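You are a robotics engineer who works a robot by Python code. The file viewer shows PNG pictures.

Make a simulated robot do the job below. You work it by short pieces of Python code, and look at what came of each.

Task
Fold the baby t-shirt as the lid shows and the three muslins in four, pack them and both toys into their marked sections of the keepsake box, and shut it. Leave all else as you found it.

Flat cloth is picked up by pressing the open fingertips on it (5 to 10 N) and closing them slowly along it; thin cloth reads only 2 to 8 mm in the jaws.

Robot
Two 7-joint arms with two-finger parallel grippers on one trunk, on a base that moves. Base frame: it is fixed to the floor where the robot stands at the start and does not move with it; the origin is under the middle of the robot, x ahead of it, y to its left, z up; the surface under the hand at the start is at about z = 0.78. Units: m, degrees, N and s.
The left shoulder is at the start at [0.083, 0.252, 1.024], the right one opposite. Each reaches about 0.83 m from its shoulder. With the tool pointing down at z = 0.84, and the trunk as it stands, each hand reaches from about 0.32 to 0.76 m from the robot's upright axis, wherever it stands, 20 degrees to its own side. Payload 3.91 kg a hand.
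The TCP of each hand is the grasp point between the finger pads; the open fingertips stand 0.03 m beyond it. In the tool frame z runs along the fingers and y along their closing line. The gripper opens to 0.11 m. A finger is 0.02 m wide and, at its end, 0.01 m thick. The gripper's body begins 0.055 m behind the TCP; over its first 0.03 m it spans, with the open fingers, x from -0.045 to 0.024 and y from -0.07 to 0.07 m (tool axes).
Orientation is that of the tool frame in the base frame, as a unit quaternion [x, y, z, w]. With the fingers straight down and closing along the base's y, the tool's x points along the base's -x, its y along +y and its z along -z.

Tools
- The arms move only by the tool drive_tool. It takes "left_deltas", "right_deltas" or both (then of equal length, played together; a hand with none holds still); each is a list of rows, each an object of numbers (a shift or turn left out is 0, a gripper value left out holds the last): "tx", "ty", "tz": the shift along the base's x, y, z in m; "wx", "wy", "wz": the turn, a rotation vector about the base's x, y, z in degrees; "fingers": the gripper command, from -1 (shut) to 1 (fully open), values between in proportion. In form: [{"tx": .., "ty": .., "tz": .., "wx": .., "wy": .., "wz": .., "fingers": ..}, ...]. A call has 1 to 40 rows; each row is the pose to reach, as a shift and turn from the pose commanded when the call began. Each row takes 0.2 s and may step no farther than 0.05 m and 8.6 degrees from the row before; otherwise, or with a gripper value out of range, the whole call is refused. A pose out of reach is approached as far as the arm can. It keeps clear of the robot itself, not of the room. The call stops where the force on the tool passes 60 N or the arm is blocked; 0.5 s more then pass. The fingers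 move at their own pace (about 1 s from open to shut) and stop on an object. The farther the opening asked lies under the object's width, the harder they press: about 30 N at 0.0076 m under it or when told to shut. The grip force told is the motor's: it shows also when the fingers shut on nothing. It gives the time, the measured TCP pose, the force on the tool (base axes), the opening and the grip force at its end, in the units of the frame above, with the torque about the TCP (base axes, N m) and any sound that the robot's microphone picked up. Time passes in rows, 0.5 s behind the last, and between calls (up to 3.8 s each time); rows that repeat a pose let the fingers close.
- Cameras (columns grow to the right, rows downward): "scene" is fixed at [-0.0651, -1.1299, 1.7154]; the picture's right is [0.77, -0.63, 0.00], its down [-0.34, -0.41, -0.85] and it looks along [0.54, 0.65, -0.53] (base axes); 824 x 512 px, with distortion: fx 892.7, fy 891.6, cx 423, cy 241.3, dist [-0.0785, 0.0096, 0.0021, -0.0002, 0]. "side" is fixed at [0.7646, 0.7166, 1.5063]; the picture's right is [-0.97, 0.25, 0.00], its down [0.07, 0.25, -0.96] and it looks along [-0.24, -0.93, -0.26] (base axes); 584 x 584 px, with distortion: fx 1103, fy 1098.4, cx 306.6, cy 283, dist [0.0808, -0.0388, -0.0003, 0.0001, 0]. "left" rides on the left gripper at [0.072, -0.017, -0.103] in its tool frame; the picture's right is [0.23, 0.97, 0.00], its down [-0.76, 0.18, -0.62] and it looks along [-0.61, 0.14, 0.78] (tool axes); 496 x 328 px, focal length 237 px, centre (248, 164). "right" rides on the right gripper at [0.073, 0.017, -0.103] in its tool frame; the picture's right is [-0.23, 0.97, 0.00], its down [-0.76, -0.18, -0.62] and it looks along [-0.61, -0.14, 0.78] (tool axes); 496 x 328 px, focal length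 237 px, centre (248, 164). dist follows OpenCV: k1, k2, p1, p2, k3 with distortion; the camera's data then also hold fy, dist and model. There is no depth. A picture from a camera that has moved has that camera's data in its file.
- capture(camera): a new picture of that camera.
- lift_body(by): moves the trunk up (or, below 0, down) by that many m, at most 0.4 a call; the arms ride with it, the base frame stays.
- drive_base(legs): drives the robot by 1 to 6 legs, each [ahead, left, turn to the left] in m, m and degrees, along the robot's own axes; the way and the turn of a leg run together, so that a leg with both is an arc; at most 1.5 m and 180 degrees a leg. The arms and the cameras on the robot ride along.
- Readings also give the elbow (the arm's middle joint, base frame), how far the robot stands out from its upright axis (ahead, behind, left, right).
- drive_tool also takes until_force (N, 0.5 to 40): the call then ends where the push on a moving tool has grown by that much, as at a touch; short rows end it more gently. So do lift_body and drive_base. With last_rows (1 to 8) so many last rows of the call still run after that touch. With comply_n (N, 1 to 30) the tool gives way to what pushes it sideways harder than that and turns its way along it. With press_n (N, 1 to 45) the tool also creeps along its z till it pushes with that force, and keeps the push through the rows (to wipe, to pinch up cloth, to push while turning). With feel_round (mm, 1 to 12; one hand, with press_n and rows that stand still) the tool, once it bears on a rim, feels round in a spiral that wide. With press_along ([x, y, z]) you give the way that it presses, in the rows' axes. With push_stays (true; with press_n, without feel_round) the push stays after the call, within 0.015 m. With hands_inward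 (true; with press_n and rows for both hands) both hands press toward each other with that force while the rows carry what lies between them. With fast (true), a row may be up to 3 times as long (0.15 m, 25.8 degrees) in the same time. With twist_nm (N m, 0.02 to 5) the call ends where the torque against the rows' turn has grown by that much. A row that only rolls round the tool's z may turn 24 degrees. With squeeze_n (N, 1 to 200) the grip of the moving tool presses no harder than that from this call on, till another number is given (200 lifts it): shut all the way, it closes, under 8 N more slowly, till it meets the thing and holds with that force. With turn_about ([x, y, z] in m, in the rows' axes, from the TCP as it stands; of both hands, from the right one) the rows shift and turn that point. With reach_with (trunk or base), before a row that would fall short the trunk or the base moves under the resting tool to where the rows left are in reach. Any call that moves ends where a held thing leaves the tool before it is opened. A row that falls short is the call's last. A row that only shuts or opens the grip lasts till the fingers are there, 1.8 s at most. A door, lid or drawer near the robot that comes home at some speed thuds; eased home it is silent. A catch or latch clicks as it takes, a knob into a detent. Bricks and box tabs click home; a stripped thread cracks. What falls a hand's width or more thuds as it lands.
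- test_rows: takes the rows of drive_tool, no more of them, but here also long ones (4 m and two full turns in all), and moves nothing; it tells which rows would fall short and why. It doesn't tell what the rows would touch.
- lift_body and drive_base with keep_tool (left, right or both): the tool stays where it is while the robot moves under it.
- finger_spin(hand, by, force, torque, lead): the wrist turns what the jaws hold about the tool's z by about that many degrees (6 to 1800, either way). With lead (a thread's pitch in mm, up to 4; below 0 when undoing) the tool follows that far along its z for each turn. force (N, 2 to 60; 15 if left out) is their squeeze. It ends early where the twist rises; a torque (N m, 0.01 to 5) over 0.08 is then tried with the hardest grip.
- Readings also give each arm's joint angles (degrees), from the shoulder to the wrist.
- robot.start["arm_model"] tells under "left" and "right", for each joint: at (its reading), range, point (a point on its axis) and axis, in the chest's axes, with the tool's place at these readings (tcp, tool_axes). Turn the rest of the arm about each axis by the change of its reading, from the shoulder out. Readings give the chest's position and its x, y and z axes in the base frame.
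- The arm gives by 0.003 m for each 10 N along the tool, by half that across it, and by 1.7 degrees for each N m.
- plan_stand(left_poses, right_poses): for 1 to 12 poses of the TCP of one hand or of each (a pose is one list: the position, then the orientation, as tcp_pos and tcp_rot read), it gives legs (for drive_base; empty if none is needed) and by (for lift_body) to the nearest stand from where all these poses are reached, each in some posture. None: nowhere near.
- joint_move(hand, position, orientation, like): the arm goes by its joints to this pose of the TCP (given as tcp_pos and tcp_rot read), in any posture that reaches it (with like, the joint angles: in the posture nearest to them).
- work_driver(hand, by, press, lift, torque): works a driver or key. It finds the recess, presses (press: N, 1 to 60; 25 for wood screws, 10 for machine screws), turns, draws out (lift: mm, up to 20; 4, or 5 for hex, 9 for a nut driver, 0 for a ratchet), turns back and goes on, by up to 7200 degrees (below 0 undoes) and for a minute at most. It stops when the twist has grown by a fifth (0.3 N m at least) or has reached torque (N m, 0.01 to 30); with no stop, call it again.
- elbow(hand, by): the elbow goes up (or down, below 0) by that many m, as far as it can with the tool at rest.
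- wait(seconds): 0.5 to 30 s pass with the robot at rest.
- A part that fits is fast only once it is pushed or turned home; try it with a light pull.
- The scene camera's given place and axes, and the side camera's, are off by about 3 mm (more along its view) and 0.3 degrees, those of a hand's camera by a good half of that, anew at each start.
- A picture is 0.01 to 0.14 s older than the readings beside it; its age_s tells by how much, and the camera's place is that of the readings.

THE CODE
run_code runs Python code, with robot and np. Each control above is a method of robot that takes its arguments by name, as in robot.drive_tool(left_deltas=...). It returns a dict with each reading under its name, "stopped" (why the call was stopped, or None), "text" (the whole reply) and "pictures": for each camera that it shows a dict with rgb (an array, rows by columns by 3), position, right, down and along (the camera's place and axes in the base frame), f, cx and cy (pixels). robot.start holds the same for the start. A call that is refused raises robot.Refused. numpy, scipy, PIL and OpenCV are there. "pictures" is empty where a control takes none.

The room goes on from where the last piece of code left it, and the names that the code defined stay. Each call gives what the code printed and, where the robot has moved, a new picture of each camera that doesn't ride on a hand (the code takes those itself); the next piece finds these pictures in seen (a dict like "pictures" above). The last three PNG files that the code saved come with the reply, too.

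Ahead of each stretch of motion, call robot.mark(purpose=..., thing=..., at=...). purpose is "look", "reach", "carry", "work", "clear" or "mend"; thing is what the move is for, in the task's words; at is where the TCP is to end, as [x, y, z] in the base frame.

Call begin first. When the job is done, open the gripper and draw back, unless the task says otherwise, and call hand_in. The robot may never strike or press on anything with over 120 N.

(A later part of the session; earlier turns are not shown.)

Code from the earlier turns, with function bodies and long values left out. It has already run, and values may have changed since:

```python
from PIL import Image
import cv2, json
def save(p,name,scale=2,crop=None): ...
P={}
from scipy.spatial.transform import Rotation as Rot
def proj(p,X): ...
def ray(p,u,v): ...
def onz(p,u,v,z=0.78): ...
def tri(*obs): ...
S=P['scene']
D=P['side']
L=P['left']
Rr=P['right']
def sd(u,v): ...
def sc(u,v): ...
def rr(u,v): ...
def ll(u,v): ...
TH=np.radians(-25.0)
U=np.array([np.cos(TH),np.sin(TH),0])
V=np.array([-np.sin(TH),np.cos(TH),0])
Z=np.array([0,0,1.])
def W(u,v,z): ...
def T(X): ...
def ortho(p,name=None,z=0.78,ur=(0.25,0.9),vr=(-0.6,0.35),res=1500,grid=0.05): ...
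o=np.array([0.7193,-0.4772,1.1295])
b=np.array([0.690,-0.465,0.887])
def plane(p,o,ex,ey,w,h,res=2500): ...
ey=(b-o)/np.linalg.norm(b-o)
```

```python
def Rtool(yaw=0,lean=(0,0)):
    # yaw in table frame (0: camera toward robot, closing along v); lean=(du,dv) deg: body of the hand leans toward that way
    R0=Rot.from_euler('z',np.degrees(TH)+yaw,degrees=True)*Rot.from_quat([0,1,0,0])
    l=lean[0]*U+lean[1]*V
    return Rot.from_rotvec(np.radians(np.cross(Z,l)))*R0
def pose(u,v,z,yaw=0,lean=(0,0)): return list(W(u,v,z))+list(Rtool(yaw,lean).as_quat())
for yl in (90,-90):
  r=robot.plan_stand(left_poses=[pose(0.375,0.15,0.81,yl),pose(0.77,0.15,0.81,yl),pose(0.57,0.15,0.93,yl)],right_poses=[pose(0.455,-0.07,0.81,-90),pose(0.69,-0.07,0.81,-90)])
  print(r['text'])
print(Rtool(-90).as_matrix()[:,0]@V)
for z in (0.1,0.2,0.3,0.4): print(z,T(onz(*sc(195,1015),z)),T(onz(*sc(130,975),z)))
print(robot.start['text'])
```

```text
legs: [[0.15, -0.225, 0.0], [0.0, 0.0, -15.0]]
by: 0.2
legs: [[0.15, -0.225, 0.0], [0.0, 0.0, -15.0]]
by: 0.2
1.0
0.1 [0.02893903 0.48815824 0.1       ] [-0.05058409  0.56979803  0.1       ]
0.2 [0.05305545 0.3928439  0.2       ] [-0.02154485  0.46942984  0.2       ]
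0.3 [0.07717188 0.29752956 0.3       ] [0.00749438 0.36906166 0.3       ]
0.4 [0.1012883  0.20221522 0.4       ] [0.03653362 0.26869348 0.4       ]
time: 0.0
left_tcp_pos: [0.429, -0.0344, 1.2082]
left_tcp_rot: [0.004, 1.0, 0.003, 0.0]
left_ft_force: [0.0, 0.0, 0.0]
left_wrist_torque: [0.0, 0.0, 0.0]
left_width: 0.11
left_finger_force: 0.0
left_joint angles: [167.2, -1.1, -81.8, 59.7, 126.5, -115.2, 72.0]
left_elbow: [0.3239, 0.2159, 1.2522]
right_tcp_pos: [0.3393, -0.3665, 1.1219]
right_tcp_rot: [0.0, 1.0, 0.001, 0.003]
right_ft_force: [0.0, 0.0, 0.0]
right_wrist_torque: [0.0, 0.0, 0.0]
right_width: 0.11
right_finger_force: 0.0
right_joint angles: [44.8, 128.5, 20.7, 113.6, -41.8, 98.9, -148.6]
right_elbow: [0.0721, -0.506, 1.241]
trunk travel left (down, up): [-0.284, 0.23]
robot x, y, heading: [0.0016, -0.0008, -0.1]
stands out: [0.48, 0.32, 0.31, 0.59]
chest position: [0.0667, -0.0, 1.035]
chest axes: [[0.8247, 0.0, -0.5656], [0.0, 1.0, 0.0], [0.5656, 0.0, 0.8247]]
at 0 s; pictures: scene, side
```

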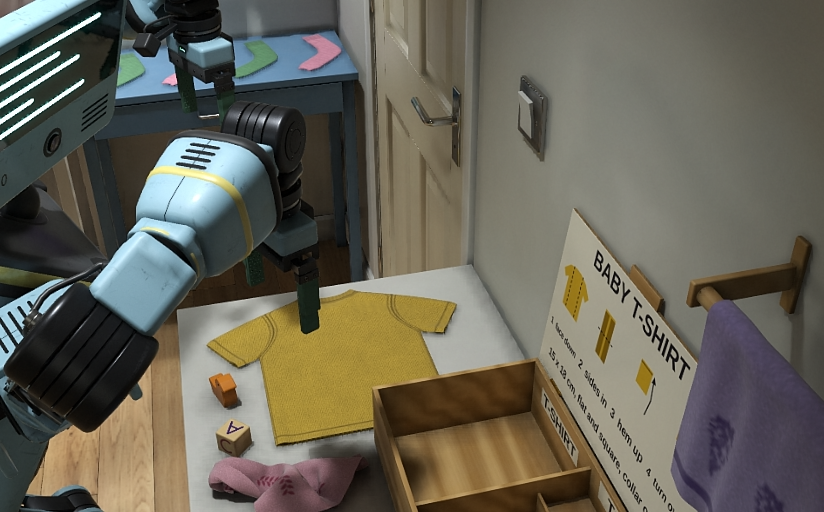

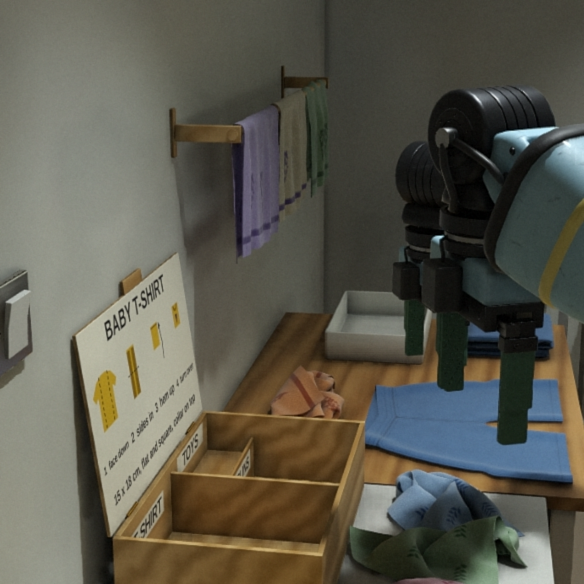

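```python
from scipy.optimize import least_squares
AM=robot.start['arm_model']
def fk(h,q,allp=False):
    m=AM[h];R=np.eye(3);t=np.zeros(3);pts=[]
    for i in range(7):
        p=np.array(m['point'][i]);a=np.array(m['axis'][i]);a=a/np.linalg.norm(a)
        pts.append(R@p+t)
        th=np.radians(q[i]-m['at'][i]);K=np.array([[0,-a[2],a[1]],[a[2],0,-a[0]],[-a[1],a[0],0]])
        Ri=np.eye(3)+np.sin(th)*K+(1-np.cos(th))*K@K
        t=R@(p-Ri@p)+t;R=R@Ri
    tc=R@np.array(m['tcp'])+t;Rt=R@np.array(m['tool_axes']).T
    return (tc,Rt,pts) if allp else (tc,Rt)
C0=(np.array(robot.start['chest position']),np.array(robot.start['chest axes']).T)
for h in ('left','right'):
    tc,Rt,pts=fk(h,AM[h]['at'],True);print(C0[0]+C0[1]@tc,(C0[1]@Rt).round(2),[ (C0[0]+C0[1]@p).round(3) for p in pts])
def chest_at(ub,vb,head,dz=0):
    Rz=Rot.from_euler('z',head,degrees=True).as_matrix()
    return (W(ub,vb,dz)+Rz@C0[0],Rz@C0[1])
def ik(h,pos,R,C,q0,w=0.0005):
    rg=np.array(AM[h]['range']);p=C[1].T@(np.array(pos)-C[0]);Rc=C[1].T@R.as_matrix()
    q0=np.clip(q0,rg[:,0]+.5,rg[:,1]-.5);mid=rg.mean(1);half=(rg[:,1]-rg[:,0])/2
    def f(q):
        tc,Rt=fk(h,q);return np.r_[tc-p,0.2*Rot.from_matrix(Rt@Rc.T).as_rotvec(),w*((q-mid)/half)**3*3,w*(q-q0)/100]
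    s=least_squares(f,q0,bounds=(rg[:,0],rg[:,1]),x_scale=50,max_nfev=60)
    e=np.linalg.norm(s.fun[:6]);return s.x,e,C[0]+C[1]@fk(h,s.x,True)[2][3]
rng=np.random.default_rng(0)
def iks(h,pos,R,C,n=8):
    rg=np.array(AM[h]['range']);out=[]
    for i in range(n):
        q,e,el=ik(h,pos,R,C,rg[:,0]+rng.random(7)*(rg[:,1]-rg[:,0]))
        if e<0.002 and not any(np.abs(q-o[0]).max()<25 for o in out): out.append((q,el))
    return out
C=chest_at(0.05,0,-25)
for h,u,v,y in [('left',.375,.15,90),('left',.375,.15,-90),('left',.76,.15,90),('left',.76,.15,-90),('right',.455,-.07,-90),('right',.69,-.07,-90),('right',.69,-.07,90)]:
    print(h,u,v,y)
    for q,el in iks(h,W(u,v,.81),Rtool(y),C): print('   ',q.round(0),T(el).round(2))
```

```text
[ 0.42884576 -0.0344      1.20801077] [[-1.    0.01 -0.  ]
 [ 0.01  1.    0.01]
 [ 0.    0.01 -1.  ]] [array([0.083, 0.182, 1.024]), array([0.083, 0.252, 1.024]), array([0.156, 0.25 , 1.091]), array([0.324, 0.216, 1.252]), array([0.372, 0.145, 1.31 ]), array([ 0.429, -0.035,  1.398]), array([ 0.429, -0.035,  1.343])]
[ 0.33906012 -0.3664      1.12165049] [[-1.   -0.    0.01]
 [-0.    1.    0.  ]
 [-0.01  0.   -1.  ]] [array([ 0.083, -0.182,  1.024]), array([ 0.083, -0.252,  1.024]), array([ 0.072, -0.33 ,  1.085]), array([ 0.072, -0.506,  1.241]), array([ 0.162, -0.474,  1.278]), array([ 0.338, -0.367,  1.312]), array([ 0.338, -0.367,  1.257])]
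left 0.375 0.15 90
    [-36. 141.  65. 143. -91.  71.  10.] [0.4  0.44 1.1 ]
    [124.  43. -95. 143. -95.  87.  10.] [0.4  0.46 1.02]
left 0.375 0.15 -90
    [ -33.  142.   62.  142.  -90.   68. -170.] [0.4  0.44 1.12]
    [121.  43. -93. 143.  85. -89.   9.] [0.4  0.46 1.01]
left 0.76 0.15 90
    [121.   4. -82.  28.  82. -90. 114.] [0.47 0.25 1.  ]
    [123.   4. -94.  28. -87.  87. -66.] [0.47 0.25 1.01]
    [119. -22.  77.  28. 102.  91. -95.] [0.45 0.15 1.  ]
left 0.76 0.15 -90
    [125. -22. 102.  28.  79.  85.  85.] [0.45 0.15 1.02]
    [121.   4. -84.  28. -97.  90. 114.] [0.47 0.25 1.01]
right 0.455 -0.07 -90
    [ 165.    7. -137.  120.  118.  -41.  172.] [ 0.4  -0.27  1.22]
    [128.  27. -98. 120. -90.  83.   3.] [ 0.44 -0.38  1.04]
right 0.69 -0.07 -90
    [125.  10. -97.  59. -86.  85. -41.] [ 0.47 -0.28  1.03]
    [123.  10. -92.  59.  90. -87. 139.] [ 0.47 -0.28  1.01]
right 0.69 -0.07 90
    [124.  10. -94.  59. -88.  86. 139.] [ 0.47 -0.28  1.02]
    [122.  10. -91.  59.  89. -88. -41.] [ 0.47 -0.28  1.01]
at 0 s; pictures: none, as the robot has not moved
```

```python
def ps(l,r):
    kw={}
    if l: kw['left_poses']=l
    if r: kw['right_poses']=r
    x=robot.plan_stand(**kw);lg=x.get('legs')
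    s=x['text'].replace('\n',' ')
    if lg: s+='  -> T '+str(T([lg[0][0],lg[0][1],0]).round(3))
    print(s)
ps([pose(0.375,0.15,0.81,90),pose(0.62,0.15,0.81,90),pose(0.5,0.15,0.93,90)],[pose(0.455,-0.07,0.81,-90),pose(0.55,-0.07,0.81,-90)])
ps([pose(0.77,0.15,0.81,90),pose(0.52,0.15,0.81,90),pose(0.65,0.15,0.93,90)],[pose(0.69,-0.07,0.81,-90),pose(0.6,-0.07,0.81,-90)])
ps([pose(0.77,0.15,0.81,90)],None)
ps([pose(0.82,0.15,0.81,90)],None)
ps([pose(0.74,0.15,0.81,90)],None)
ps(None,[pose(0.78,-0.43,0.85,0)])
ps(None,[pose(0.83,-0.32,1.15,0,(-45,0))])
ps(None,[pose(0.85,-0.1,0.81,0)])
ps(None,[pose(0.92,-0.1,0.85,0)])
```

```text
legs: [[0.075, -0.15, 0.0]] by: 0.0  -> T [ 0.131 -0.104  0.   ]
legs: [[0.15, -0.15, 0.0], [0.0, 0.0, -15.0]] by: 0.0  -> T [ 0.199 -0.073  0.   ]
legs: [[0.15, -0.225, 0.0], [0.0, 0.0, -15.0]] by: 0.0  -> T [ 0.231 -0.141  0.   ]
legs: [[0.15, -0.15, 0.0], [0.0, 0.0, -30.0]] by: 0.0  -> T [ 0.199 -0.073  0.   ]
legs: [[0.15, -0.15, 0.0], [0.0, 0.0, -15.0]] by: 0.0  -> T [ 0.199 -0.073  0.   ]
legs: [[0.075, -0.15, 0.0]] by: 0.0  -> T [ 0.131 -0.104  0.   ]
legs: [[0.075, -0.075, 0.0]] by: 0.0  -> T [ 0.1   -0.036  0.   ]
legs: [[0.075, -0.15, 0.0], [0.0, 0.0, 15.0]] by: 0.0  -> T [ 0.131 -0.104  0.   ]
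legs: [[0.075, -0.15, 0.0], [0.0, 0.0, 30.0]] by: 0.0  -> T [ 0.131 -0.104  0.   ]
at 0 s; pictures: scene, side
```

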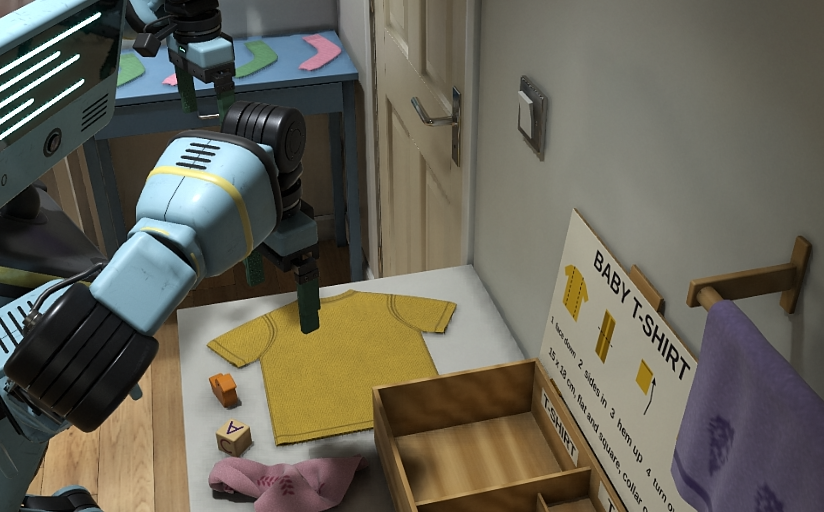

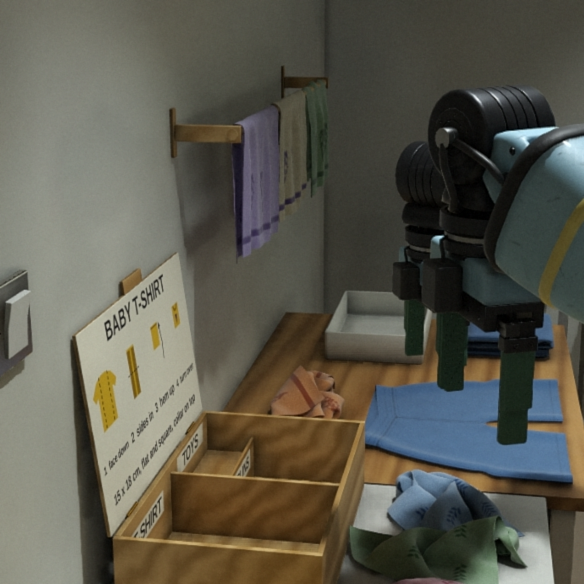

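```python
robot.mark(purpose='reach',thing='baby t-shirt',at=list(W(0.38,0.14,0.86)))
r=robot.lift_body(by=0.17,keep_tool='both');print(r['text'])
```

```text
time: 3.2
left_tcp_pos: [0.4289, -0.0342, 1.2073]
left_tcp_rot: [0.004, 1.0, 0.002, -0.002]
left_ft_force: [0.0, -0.1, -0.1]
left_wrist_torque: [0.02, 0.01, -0.01]
left_width: 0.11
left_finger_force: 0.0
left_joint angles: [140.9, 5.9, -93.8, 82.8, 120.4, -93.7, 76.4]
left_elbow: [0.334, 0.2569, 1.364]
right_tcp_pos: [0.3395, -0.3666, 1.1209]
right_tcp_rot: [0.0, 1.0, 0.0, 0.002]
right_ft_force: [-0.1, -0.2, 0.3]
right_wrist_torque: [0.03, -0.02, 0.01]
right_width: 0.11
right_finger_force: 0.2
right_joint angles: [17.1, 122.6, 9.7, 128.1, -60.5, 74.7, -142.2]
right_elbow: [0.0849, -0.5298, 1.3769]
trunk travel left (down, up): [-0.454, 0.06]
robot x, y, heading: [0.0016, -0.0008, -0.1]
stands out: [0.48, 0.28, 0.32, 0.61]
chest position: [0.0272, -0.0, 1.2023]
chest axes: [[0.9386, 0.0, -0.3449], [0.0, 1.0, 0.0], [0.3449, 0.0, 0.9386]]
at 3 s; pictures: scene, side
```

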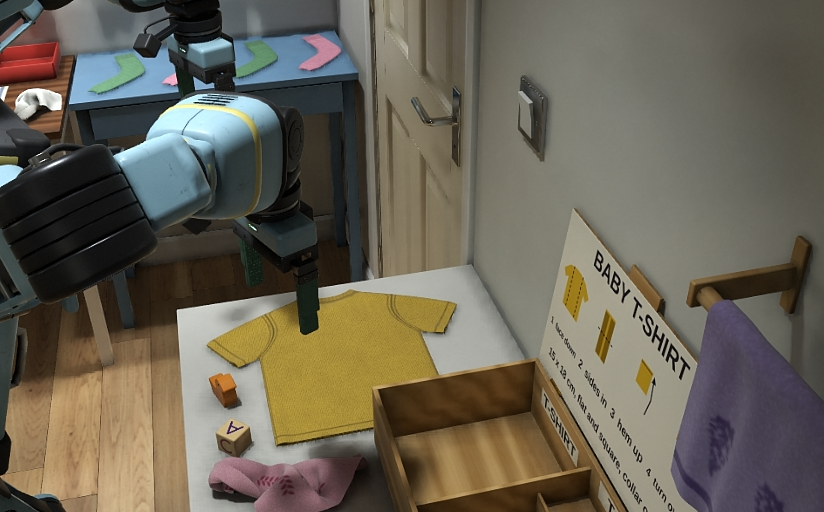

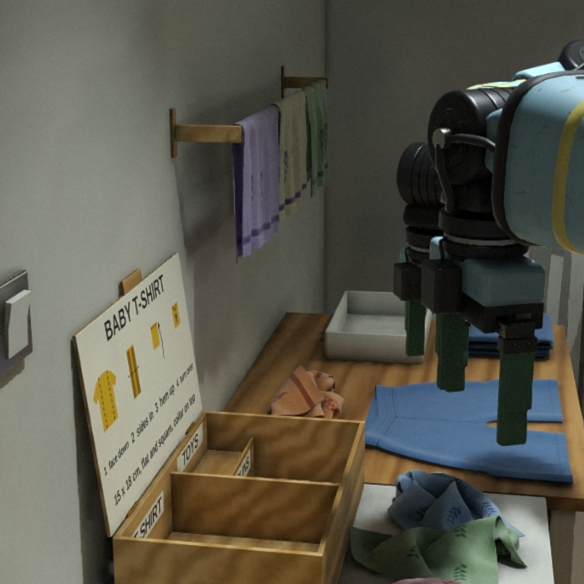

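```python
last=r
C0=(np.array(r['chest position']),np.array(r['chest axes']).T)
def track(h,wps,C,q,n=6,quiet=False):
    out=[]
    from scipy.spatial.transform import Slerp
    tc,Rt=fk(h,q);p0=C[0]+C[1]@tc;R0=Rot.from_matrix(C[1]@Rt)
    for w in wps:
        p1=W(*w[:3]);R1=Rtool(*w[3:]);dv=(R1*R0.inv()).as_rotvec();em=0
        for t in np.linspace(0,1,n+1)[1:]:
            q,e,el=ik(h,p0+t*(p1-p0),Rot.from_rotvec(t*dv)*R0,C,q);em=max(em,e)
        if not quiet: print(h,w,q.round(0),'err %.3f'%em,'elbow',T(el).round(2))
        p0,R0=p1,R1
    return q
C=chest_at(0.145,-0.08,-25)
ql=np.array(r['left_joint angles']);qr=np.array(r['right_joint angles'])
for y in (90,-90):
    track('left',[(.38,.14,.81,y),(.5,.14,.93,y),(.62,.14,.82,y,(35,0)),(.765,.14,.81,y),(.53,.14,.82,y,(-35,0))],C,ql)
for y in (90,-90):
    track('right',[(.455,-.07,.81,y),(.54,-.07,.82,y,(35,0)),(.69,-.07,.81,y),(.6,-.07,.82,y,(-35,0))],C,qr)
```

```text
left (0.38, 0.14, 0.81, 90) [  29.   51.  -50.  141.   38. -100.  157.] err 0.000 elbow [0.24 0.42 0.97]
left (0.5, 0.14, 0.93, 90) [ 93.  56. -86. 131.  76. -88. 165.] err 0.000 elbow [0.39 0.43 1.14]
left (0.62, 0.14, 0.82, 90, (35, 0)) [  94.   26. -102.   61.  107.  -95.  124.] err 0.000 elbow [0.49 0.29 1.1 ]
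left (0.765, 0.14, 0.81, 90) [ 87.  20. -80.  49.  72. -78. 119.] err 0.000 elbow [0.49 0.26 1.08]
left (0.53, 0.14, 0.82, 90, (-35, 0)) [  8.  14. -15. 131.  -1. -82. 111.] err 0.000 elbow [0.15 0.25 0.87]
left (0.38, 0.14, 0.81, -90) [ 68.  58. -95. 140.  45. -83.  -4.] err 0.000 elbow [0.34 0.44 1.06]
left (0.5, 0.14, 0.93, -90) [101.  56. -96. 131.  78. -84. -13.] err 0.000 elbow [0.4  0.43 1.16]
left (0.62, 0.14, 0.82, -90, (35, 0)) [  93.   26. -101.   61.  105.  -95.  -55.] err 0.000 elbow [0.49 0.29 1.1 ]
left (0.765, 0.14, 0.81, -90) [ 88.  20. -83.  49.  75. -76. -61.] err 0.000 elbow [0.49 0.26 1.08]
left (0.53, 0.14, 0.82, -90, (-35, 0)) [ 50.  54. -72. 131.  10. -78. -13.] err 0.000 elbow [0.31 0.43 1.01]
right (0.455, -0.07, 0.81, 90) [ -66.  147.   54.  129. -113.   43. -168.] err 0.127 elbow [ 0.48 -0.49  1.2 ]
right (0.54, -0.07, 0.82, 90, (35, 0)) [ -66.  147.   58.  119.  -88.   44. -172.] err 0.165 elbow [ 0.48 -0.49  1.2 ]
right (0.69, -0.07, 0.81, 90) [ -66.  147.   57.  109. -118.   37. -172.] err 0.168 elbow [ 0.48 -0.49  1.2 ]
right (0.6, -0.07, 0.82, 90, (-35, 0)) [ -66.  147.   54.  121. -147.   46. -159.] err 0.157 elbow [ 0.48 -0.49  1.2 ]
right (0.455, -0.07, 0.81, -90) [ -66.  147.   54.  129. -113.   43.   12.] err 0.127 elbow [ 0.48 -0.49  1.2 ]
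right (0.54, -0.07, 0.82, -90, (35, 0)) [-66. 147.  58. 110. -65.  48. -25.] err 0.150 elbow [ 0.48 -0.49  1.2 ]
right (0.69, -0.07, 0.81, -90) [-66. 147.  59. 103. -98.  38. -17.] err 0.162 elbow [ 0.48 -0.49  1.2 ]
right (0.6, -0.07, 0.82, -90, (-35, 0)) [ -66.  147.   54.  121. -147.   46.   21.] err 0.153 elbow [ 0.48 -0.49  1.2 ]
at 3 s; pictures: none, as the robot has not moved
```

```python
robot.mark(purpose='reach',thing='baby t-shirt',at=list(W(0.57,-0.12,1.2)))
r=robot.drive_base(legs=[[0,-0.09,-25],[0.12,0,0]]);print(r['text']);last=r
print(T(r['robot x, y, heading']))
def cap(*cs):
    for c in cs: P[c]=robot.capture(camera=c)['pictures'][c]
cap('left','right')
ortho(P['left'],'o1.png');ortho(P['right'],'o2.png',vr=(-0.75,0.2))
```

```text
time: 6.3
left_tcp_pos: [0.4612, -0.3501, 1.2082]
left_tcp_rot: [0.221, 0.975, 0.003, 0.0]
left_ft_force: [-0.2, -0.4, 0.0]
left_wrist_torque: [0.07, -0.03, 0.02]
left_width: 0.11
left_finger_force: 0.1
left_joint angles: [140.9, 5.9, -93.8, 82.8, 120.4, -93.7, 76.4]
left_elbow: [0.5001, -0.0471, 1.365]
right_tcp_pos: [0.2384, -0.6121, 1.122]
right_tcp_rot: [0.218, 0.976, -0.001, 0.002]
right_ft_force: [0.1, 0.3, 0.5]
right_wrist_torque: [-0.03, 0.02, -0.01]
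right_width: 0.11
right_finger_force: 0.0
right_joint angles: [17.3, 122.6, 9.7, 128.1, -60.4, 74.7, -142.1]
right_elbow: [-0.061, -0.652, 1.377]
trunk travel left (down, up): [-0.453, 0.062]
robot x, y, heading: [0.089, -0.1381, -25.1]
stands out: [0.48, 0.28, 0.32, 0.61]
chest position: [0.1121, -0.1477, 1.2021]
chest axes: [[0.8494, -0.4, -0.3443], [0.426, 0.9047, -0.0001], [0.3115, -0.1466, 0.9389]]
[  0.13902497  -0.08754808 -25.1       ]
at 6 s; pictures: scene, side, o1.png, o2.png
```

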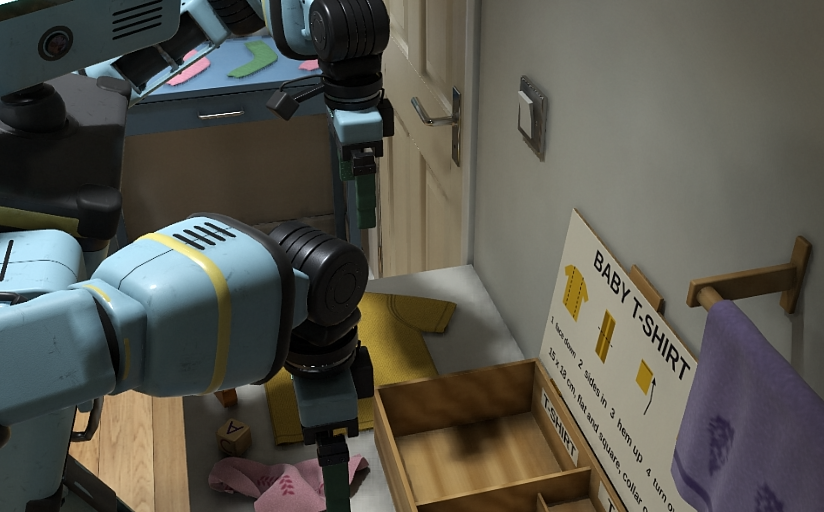

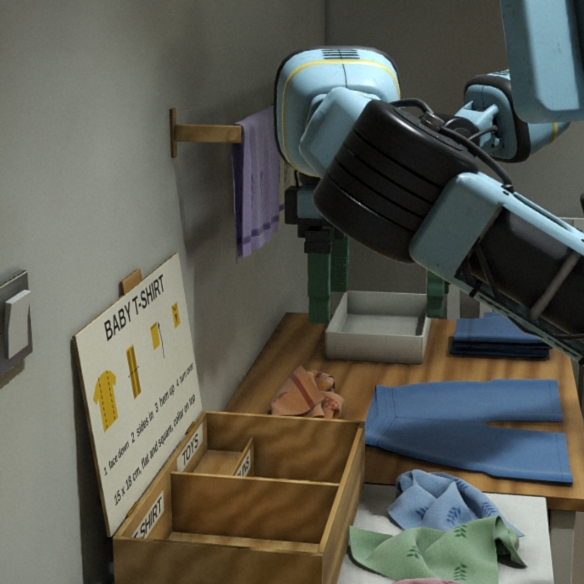

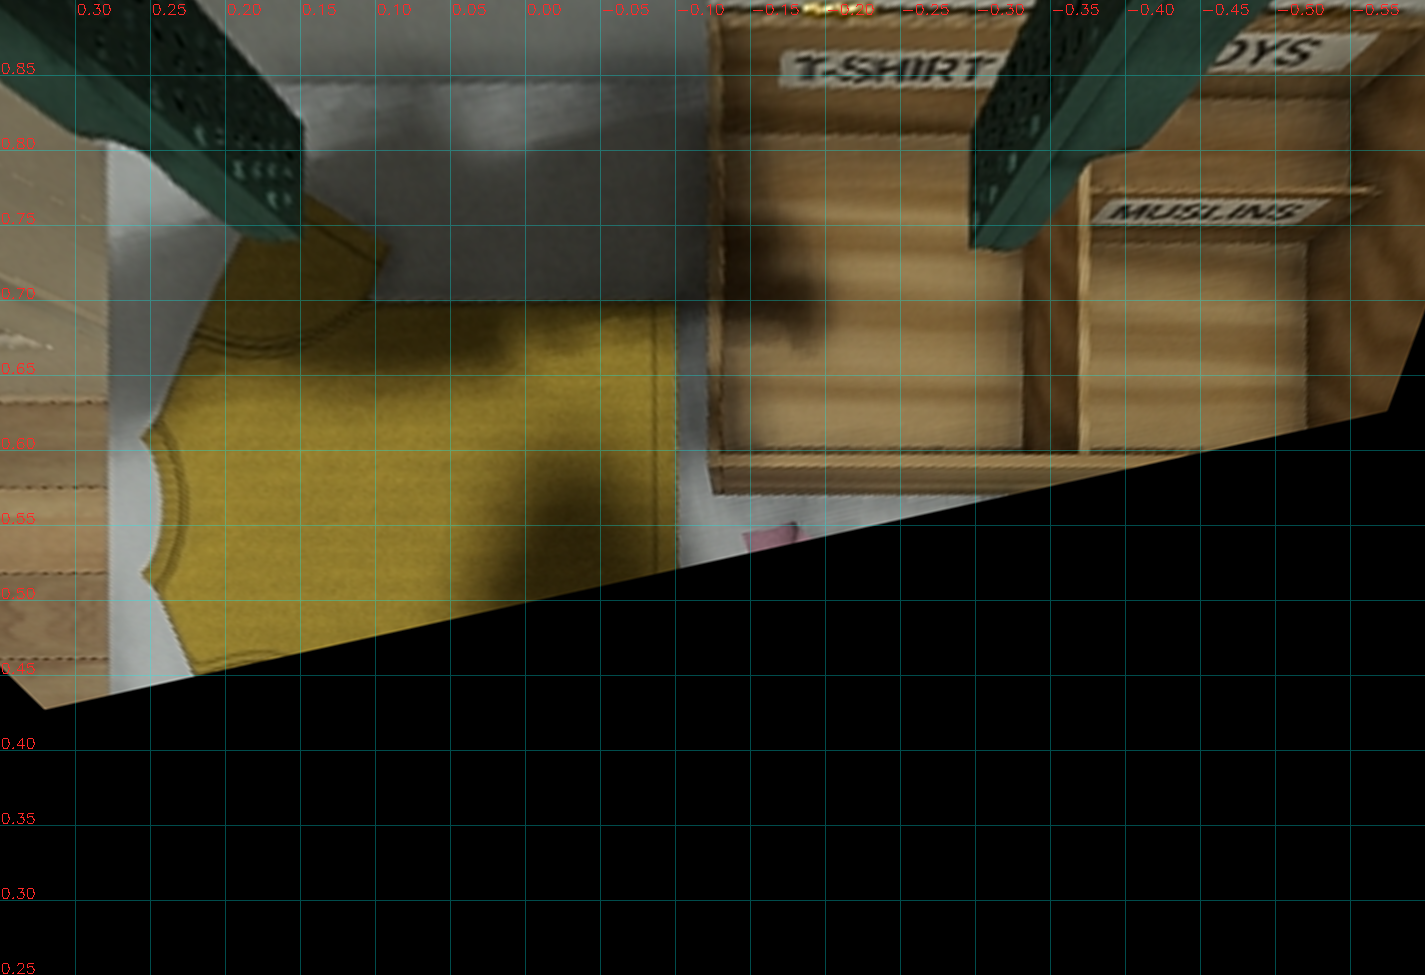

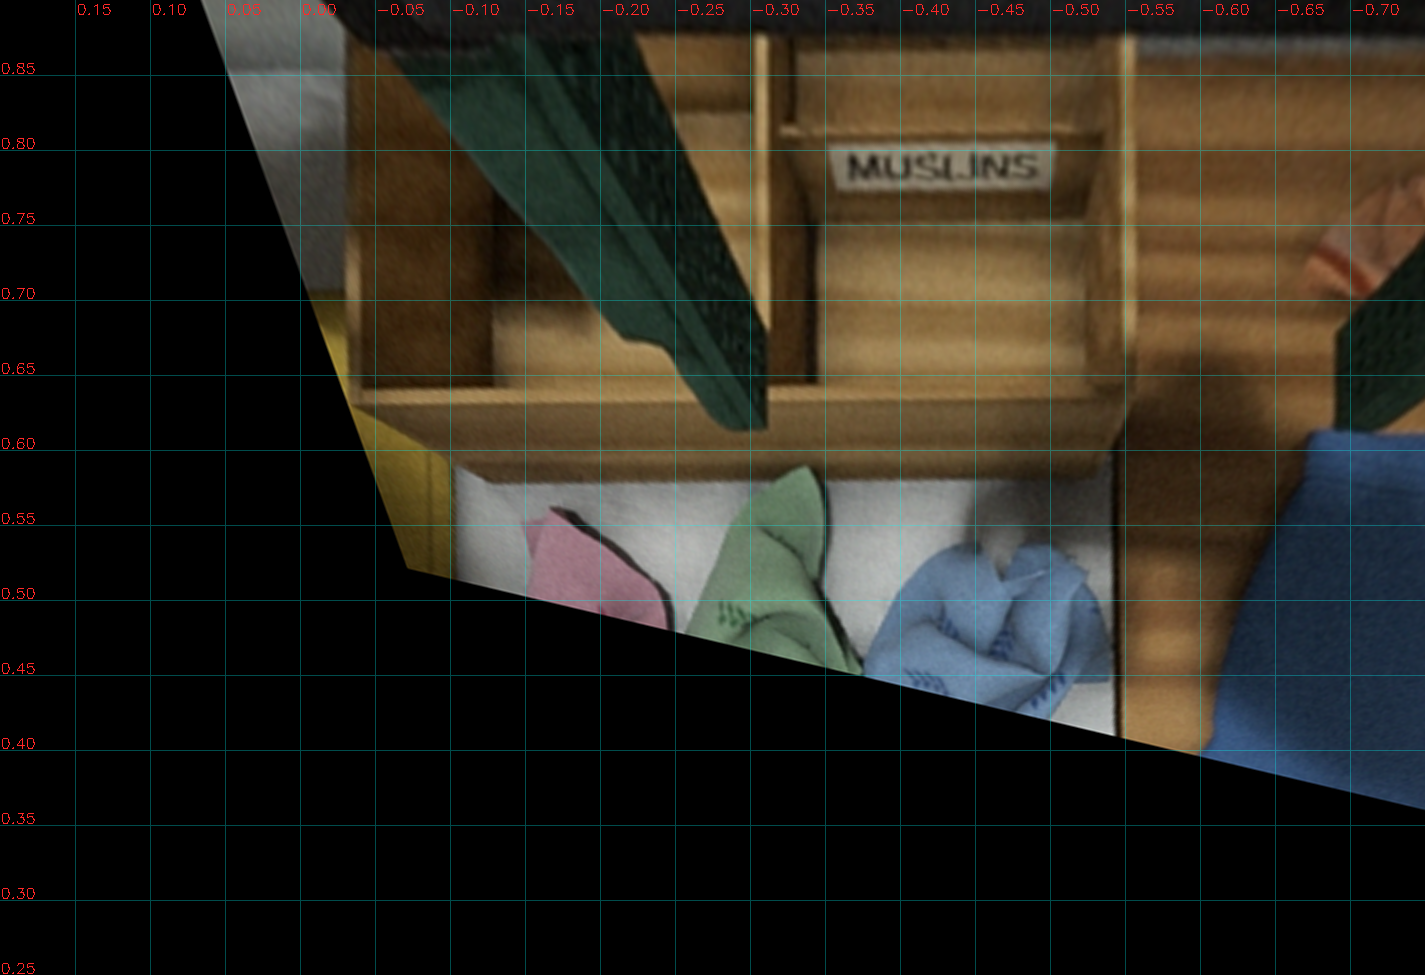

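```python
HN={'L':'left','R':'right'}
def chest(): return (np.array(last['chest position']),np.array(last['chest axes']).T)
def cur(h):
    n=HN[h];return np.array(last[n+'_tcp_pos']),Rot.from_quat(last[n+'_tcp_rot'])
def tip(h):
    p,R=cur(h);return T(p+R.apply([0,0,0.03]))
def wp(u,v,z,yaw=0,lu=0,lv=0,w=None):
    R=Rtool(yaw,(lu,lv));return dict(p=W(u,v,z),R=R,w=w)   # p = fingertip point
OPEN={'L':0.11,'R':0.11}
def mkrows(paths,step=0.04,ang=7.5,nmin=1):
    hs=list(paths);st={}
    for h in hs:
        p,R=cur(h);st[h]=dict(p=p+R.apply([0,0,.03]),R=R,w=OPEN[h])
    out={h:[] for h in hs};n=max(len(paths[h]) for h in hs)
    for i in range(n):
        k=nmin;tg={}
        for h in hs:
            a=st[h];b=dict(paths[h][i]) if i<len(paths[h]) and paths[h][i] is not None else dict(a)
            if b.get('w') is None:b['w']=a['w']
            tg[h]=b
            d=np.linalg.norm((b['p']-b['R'].apply([0,0,.03]))-(a['p']-a['R'].apply([0,0,.03])))
            k=max(k,int(np.ceil(d/b.get('step',step)-1e-6)),int(np.ceil(np.degrees((b['R']*a['R'].inv()).magnitude())/ang-1e-6)),b.pop('n',1))
        for h in hs:
            a=st[h];b=tg[h];dv=(b['R']*a['R'].inv()).as_rotvec();p0,R0=cur(h)
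            for t in np.arange(1,k+1)/k:
                R=Rot.from_rotvec(t*dv)*a['R'];p=a['p']+t*(b['p']-a['p'])-R.apply([0,0,.03]);w=a['w']+t*(b['w']-a['w'])
                d=p-p0;rv=np.degrees((R*R0.inv()).as_rotvec())
                out[h].append(dict(tx=float(d[0]),ty=float(d[1]),tz=float(d[2]),wx=float(rv[0]),wy=float(rv[1]),wz=float(rv[2]),fingers=float(np.clip(w/0.055-1,-1,1))))
            st[h]=b
    return out,{h:st[h]['w'] for h in hs}
def stat():
    print('t',last['time'],'stopped',last['stopped'])
    for h,n in HN.items():
        print(h,'tip',tip(h).round(4),'w',last[n+'_width'],'F',T(last[n+'_ft_force']).round(1),'q',last[n+'_joint angles'],'el',T(last[n+'_elbow']).round(2))
def extra(r):
    keys=[k for k in robot.start.keys()]
    for l in r['text'].split('\n'):
        if l.split(':')[0] not in keys: print('  >>',l)
def test(L=None,R=None,**k):
    rows,_=mkrows({h:p for h,p in (('L',L),('R',R)) if p},**k)
    x=robot.test_rows(**{HN[h]+'_deltas':rows[h] for h in rows});print(len(list(rows.values())[0]),'rows:',x['text'])
def go(L=None,R=None,step=0.04,ang=7.5,nmin=1,**kw):
    global last
    rows,ws=mkrows({h:p for h,p in (('L',L),('R',R)) if p},step,ang,nmin)
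    n=len(list(rows.values())[0]);assert n<=40,n
    last=robot.drive_tool(**{HN[h]+'_deltas':rows[h] for h in rows},**kw);OPEN.update(ws)
    stat();extra(last);return last
def mark(purpose,thing,w):
    robot.mark(purpose=purpose,thing=thing,at=[float(x) for x in (w['p']-w['R'].apply([0,0,.03]))])
Lh=wp(0.395,0.14,0.85,-58,w=0.03);Rh=wp(0.458,-0.068,0.85,-90,w=0.03)
test(L=[wp(0.46,0.08,1.02,-30,w=0.06),Lh]);test(R=[wp(0.46,-0.15,0.98,-60,w=0.06),Rh])
for q,el in iks('right',W(.458,-.09,.93),Rtool(-90),chest(),14): print(q.round(0),T(el).round(2))
```

```text
12 rows: left hand would fall short: row 10, 11, 12 (row 10: joint 4 at its end (1 is at the shoulder); short by 0.027 m and 4.0 degrees; the last pose is in reach with the trunk moved by 0.05 m; with reach_with the robot looks for a place from which the rows are in reach)
13 rows: right hand would fall short: row 8, 9, 10, 11, 12, 13 (row 8: joint 1, 2 at its end (1 is at the shoulder); short by 0.005 m and 1.0 degrees; another posture of the arm reaches the last pose; with reach_with the robot looks for a place from which the rows are in reach)
[ 130.    4. -122.  119.  -85.   55.   16.] [ 0.5  -0.34  1.3 ]
at 6 s; pictures: scene, side
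```

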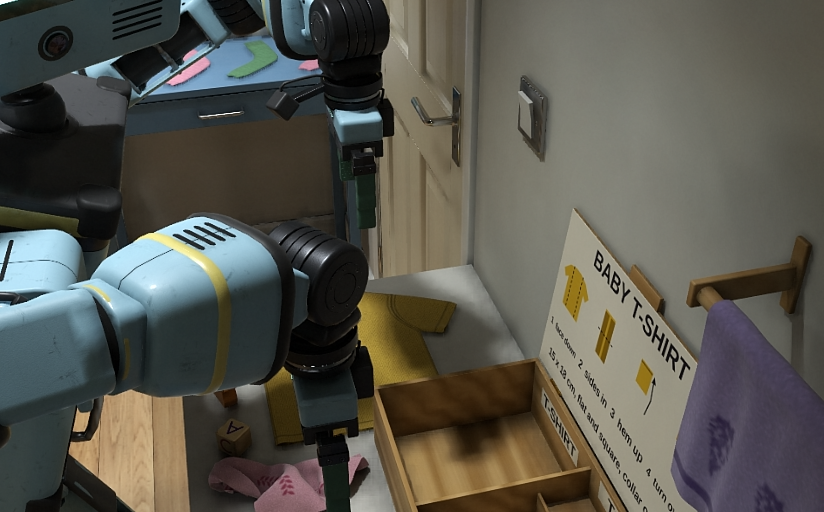

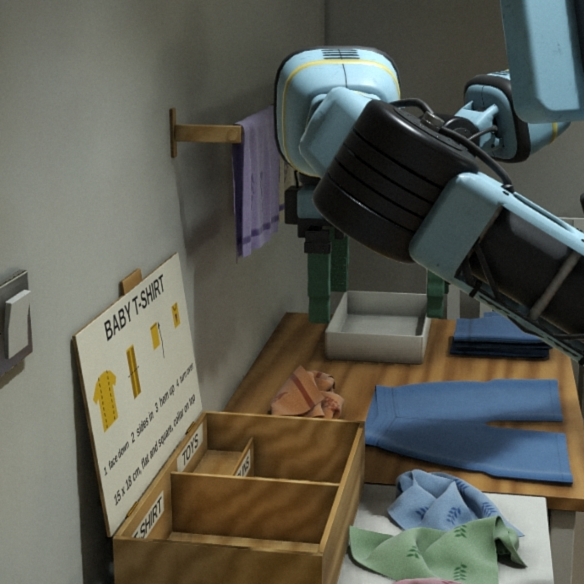

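```python
test(L=[wp(0.48,0.08,1.0,-30,5,w=0.06),wp(0.388,0.138,0.825,-58,14,w=0.03),wp(0.385,0.138,0.778,-58,0,w=0.03),wp(0.40,0.138,0.83,-65,8,w=0.03),wp(0.45,0.138,0.87,-80,15,w=0.03)])
for q0 in ([80,35,-95,115,-110,80,0],[80,35,-95,115,70,-80,170],[80,35,-95,115,70,-80,-170]):
    q,e,el=ik('right',W(.458,-.075,.88),Rtool(-90),chest(),np.array(q0,float),w=0.001);print(q.round(0),e,T(el).round(2))
```

```text
21 rows: every row is in reach
[ 102.   10. -105.  113. -104.   78.   15.] 1.8144280195447727e-05 [ 0.51 -0.37  1.14]
[  60.    8.  -66.  113.   46. -115.  172.] 0.008207071474784387 [ 0.41 -0.36  0.95]
[ 105.    9. -108.  114.   78.  -74. -164.] 4.806098423707864e-05 [ 0.51 -0.37  1.16]
at 6 s; pictures: scene, side
```

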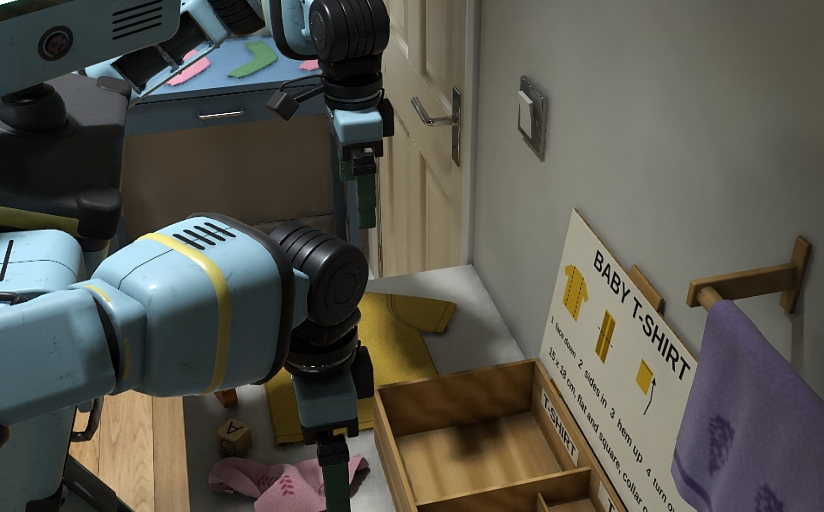

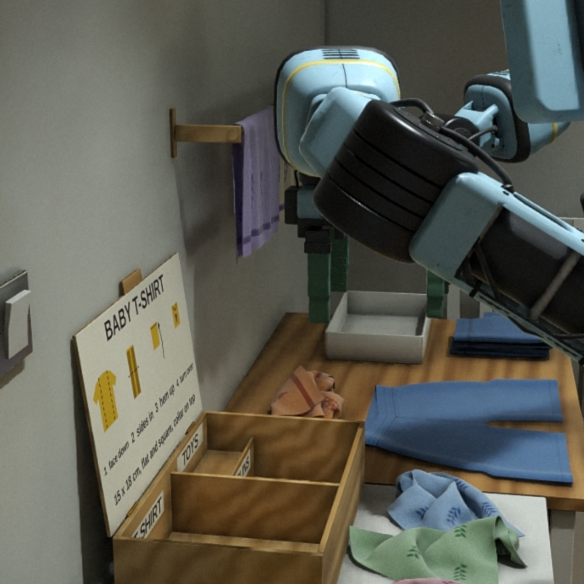

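```python
Lh=wp(0.388,0.138,0.825,-58,14,w=0.03)
mark('reach','baby t-shirt',Lh)
go(L=[wp(0.48,0.08,1.0,-30,5,w=0.06),Lh])
cap('left');save(P['left'],'l.png',2);ortho(P['left'],'o1.png',z=0.783,ur=(0.3,0.55),vr=(0.0,0.28),res=3000,grid=0.01*2)
q1,e,el=ik('right',W(.458,-.12,1.0),Rtool(-80),chest(),np.array([102,10,-105,113,-104,78,15.]),w=0.001);print(q1.round(0),e)
q0=np.array(last['right_joint angles']);C=chest()
for t in np.linspace(0,1,9):
    tc,Rt,pts=fk('right',q0+t*(q1-q0),True);print(T(C[0]+C[1]@tc).round(2),T(C[1]@Rt[:,2]).round(2),T(C[0]+C[1]@pts[3]).round(2))
```

```text
t 9.6 stopped None
L tip [0.3875 0.1383 0.8246] w 0.0299 F [-0.4 -0.1 -0.1] q [106.0, 53.7, -120.6, 134.9, 77.8, -70.0, 23.8] el [0.4  0.42 1.16]
R tip [ 0.4756 -0.4539  1.0921] w 0.11 F [ 0.1 -0.4  0.1] q [17.7, 122.6, 9.7, 128.2, -60.3, 74.9, -142.2] el [ 0.22 -0.62  1.38]
  >> left joints allow a turn about the tool's z of: [200.0, -150.0]
[120.  19. -99. 125. -86.  80.   4.] 2.2672423999274105e-05
[ 0.48 -0.45  1.12] [ 0.01 -0.   -1.  ] [ 0.22 -0.62  1.38]
[ 0.47 -0.47  1.1 ] [ 0.05  0.18 -0.98] [ 0.19 -0.65  1.31]
[ 0.48 -0.45  1.06] [ 0.06  0.35 -0.94] [ 0.2  -0.67  1.23]
[ 0.49 -0.4   1.04] [ 0.03  0.49 -0.87] [ 0.23 -0.67  1.17]
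[ 0.5  -0.33  1.02] [-0.05  0.56 -0.83] [ 0.29 -0.65  1.12]
[ 0.5  -0.25  1.02] [-0.13  0.54 -0.83] [ 0.36 -0.61  1.11]
[ 0.49 -0.18  1.02] [-0.18  0.43 -0.88] [ 0.43 -0.55  1.13]
[ 0.47 -0.14  1.02] [-0.15  0.24 -0.96] [ 0.48 -0.49  1.18]
[ 0.46 -0.12  1.  ] [-0.  0. -1.] [ 0.5  -0.42  1.24]
at 10 s; pictures: scene, side, l.png, o1.png
```

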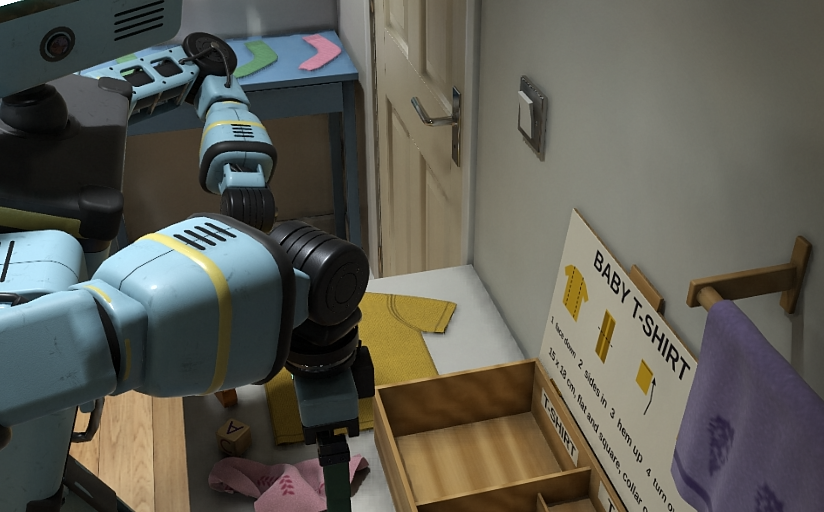

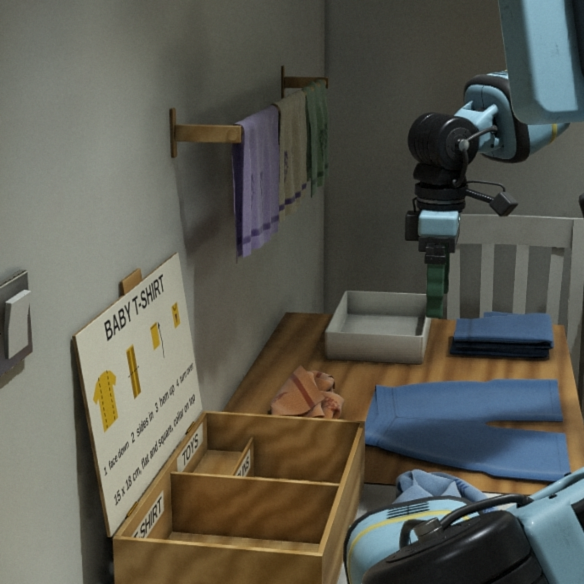

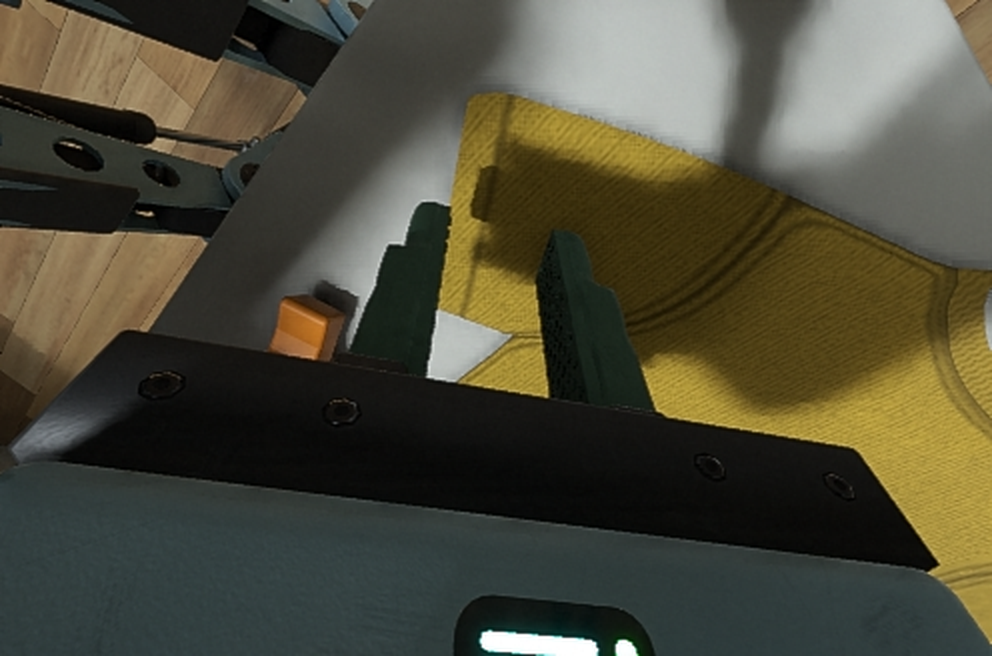

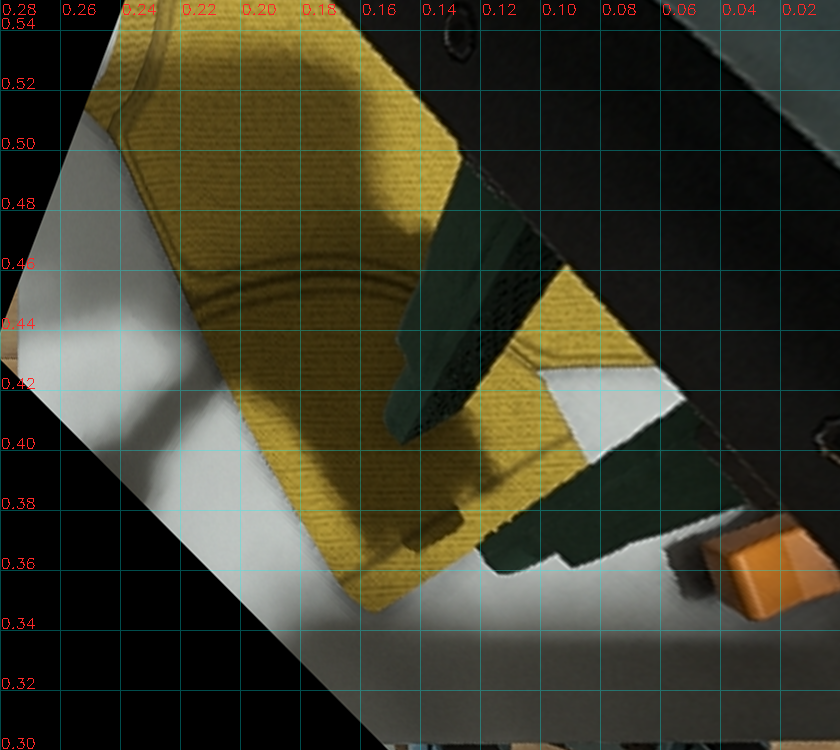

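```python
Rh=wp(0.458,-0.068,0.83,-90,w=0.03)
mark('reach','baby t-shirt',Rh)
last=robot.joint_move(hand='right',position=list(map(float,W(.458,-.085,.97))),orientation=list(map(float,Rtool(-90).as_quat())),like=[115,15,-103,122,-90,78,12]);stat();extra(last)
go(R=[dict(Rh,n=5)])
cap('right');save(P['right'],'r.png',2);ortho(P['right'],'o1.png',z=0.783,ur=(0.33,0.6),vr=(-0.2,0.05),res=3000,grid=0.02)
```

```text
Traceback (most recent call last):
  File "code14", line 4, in <module>
    last=robot.joint_move(hand='right',position=list(map(float,W(.458,-.085,.97))),orientation=list(map(float,Rtool(-90).as_quat())),like=[115,15,-103,122,-90,78,12]);stat();extra(last)
Refused: it found no way there; nothing moved
at 10 s; pictures: scene, side
```

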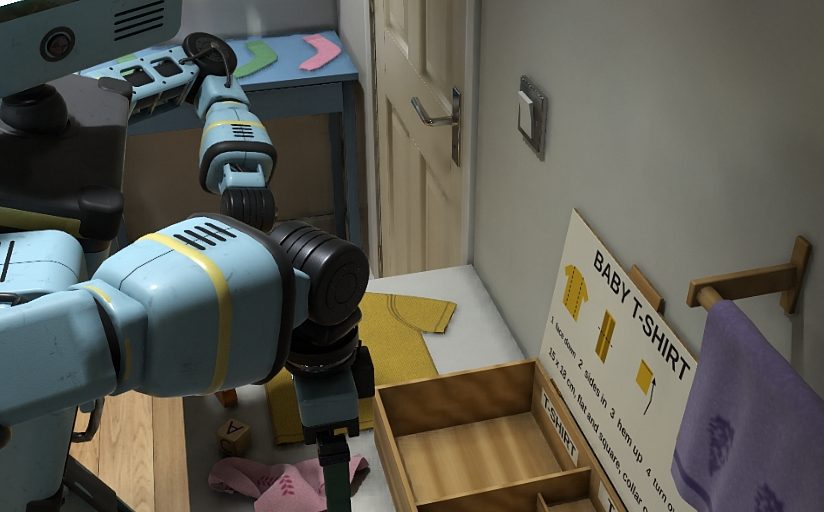

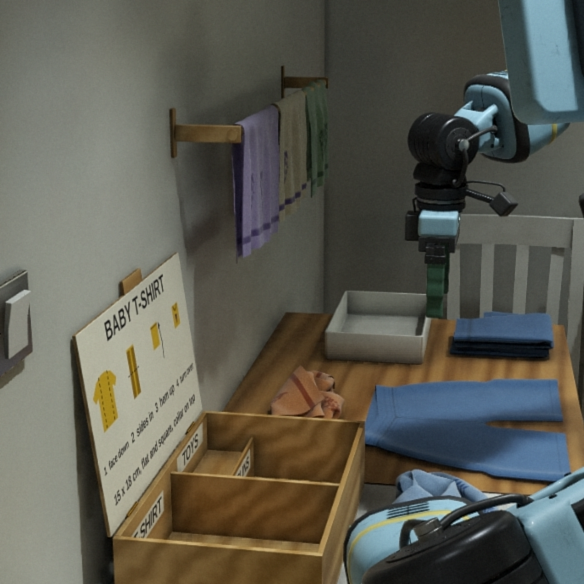

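```python
done=False
for (u,v,z,y) in [(.47,-.14,1.0,-75),(.47,-.2,1.0,-60),(.48,-.26,1.02,-45),(.48,-.33,1.05,-30)]:
    q1,e,el=ik('right',W(u,v,z),Rtool(y),chest(),np.array([105,25,-95,122,-90,80,-10.]),w=0.001)
    try:
        last=robot.joint_move(hand='right',position=list(map(float,W(u,v,z))),orientation=list(map(float,Rtool(y).as_quat())),like=list(map(float,q1)));done=True;print(u,v,z,y,q1.round(0));break
    except robot.Refused as ex: print(u,v,z,y,q1.round(0),ex)
if done:
    stat();extra(last);test(R=[wp(0.46,-0.085,0.9,-85,w=0.04),Rh])
```

```text
0.47 -0.14 1.0 -75 [ 119.   23. -100.  125.  -87.   80.   -4.] it found no way there; nothing moved
0.47 -0.2 1.0 -60 [118.  35. -99. 131. -88.  82. -24.] it found no way there; nothing moved
0.48 -0.26 1.02 -45 [120.  47. -97. 134. -85.  86. -49.]
t 13.8 stopped None
L tip [0.3888 0.1384 0.8251] w 0.0299 F [ 0.  -0.1  0.4] q [106.1, 53.6, -120.5, 134.8, 78.0, -70.1, 23.9] el [0.4  0.42 1.16]
R tip [ 0.48   -0.2601  0.9905] w 0.11 F [ 0.4 -0.4  0.5] q [116.4, 47.5, -93.3, 133.7, -86.0, 87.9, -49.4] el [ 0.43 -0.56  1.22]
8 rows: every row is in reach
at 14 s; pictures: scene, side
```

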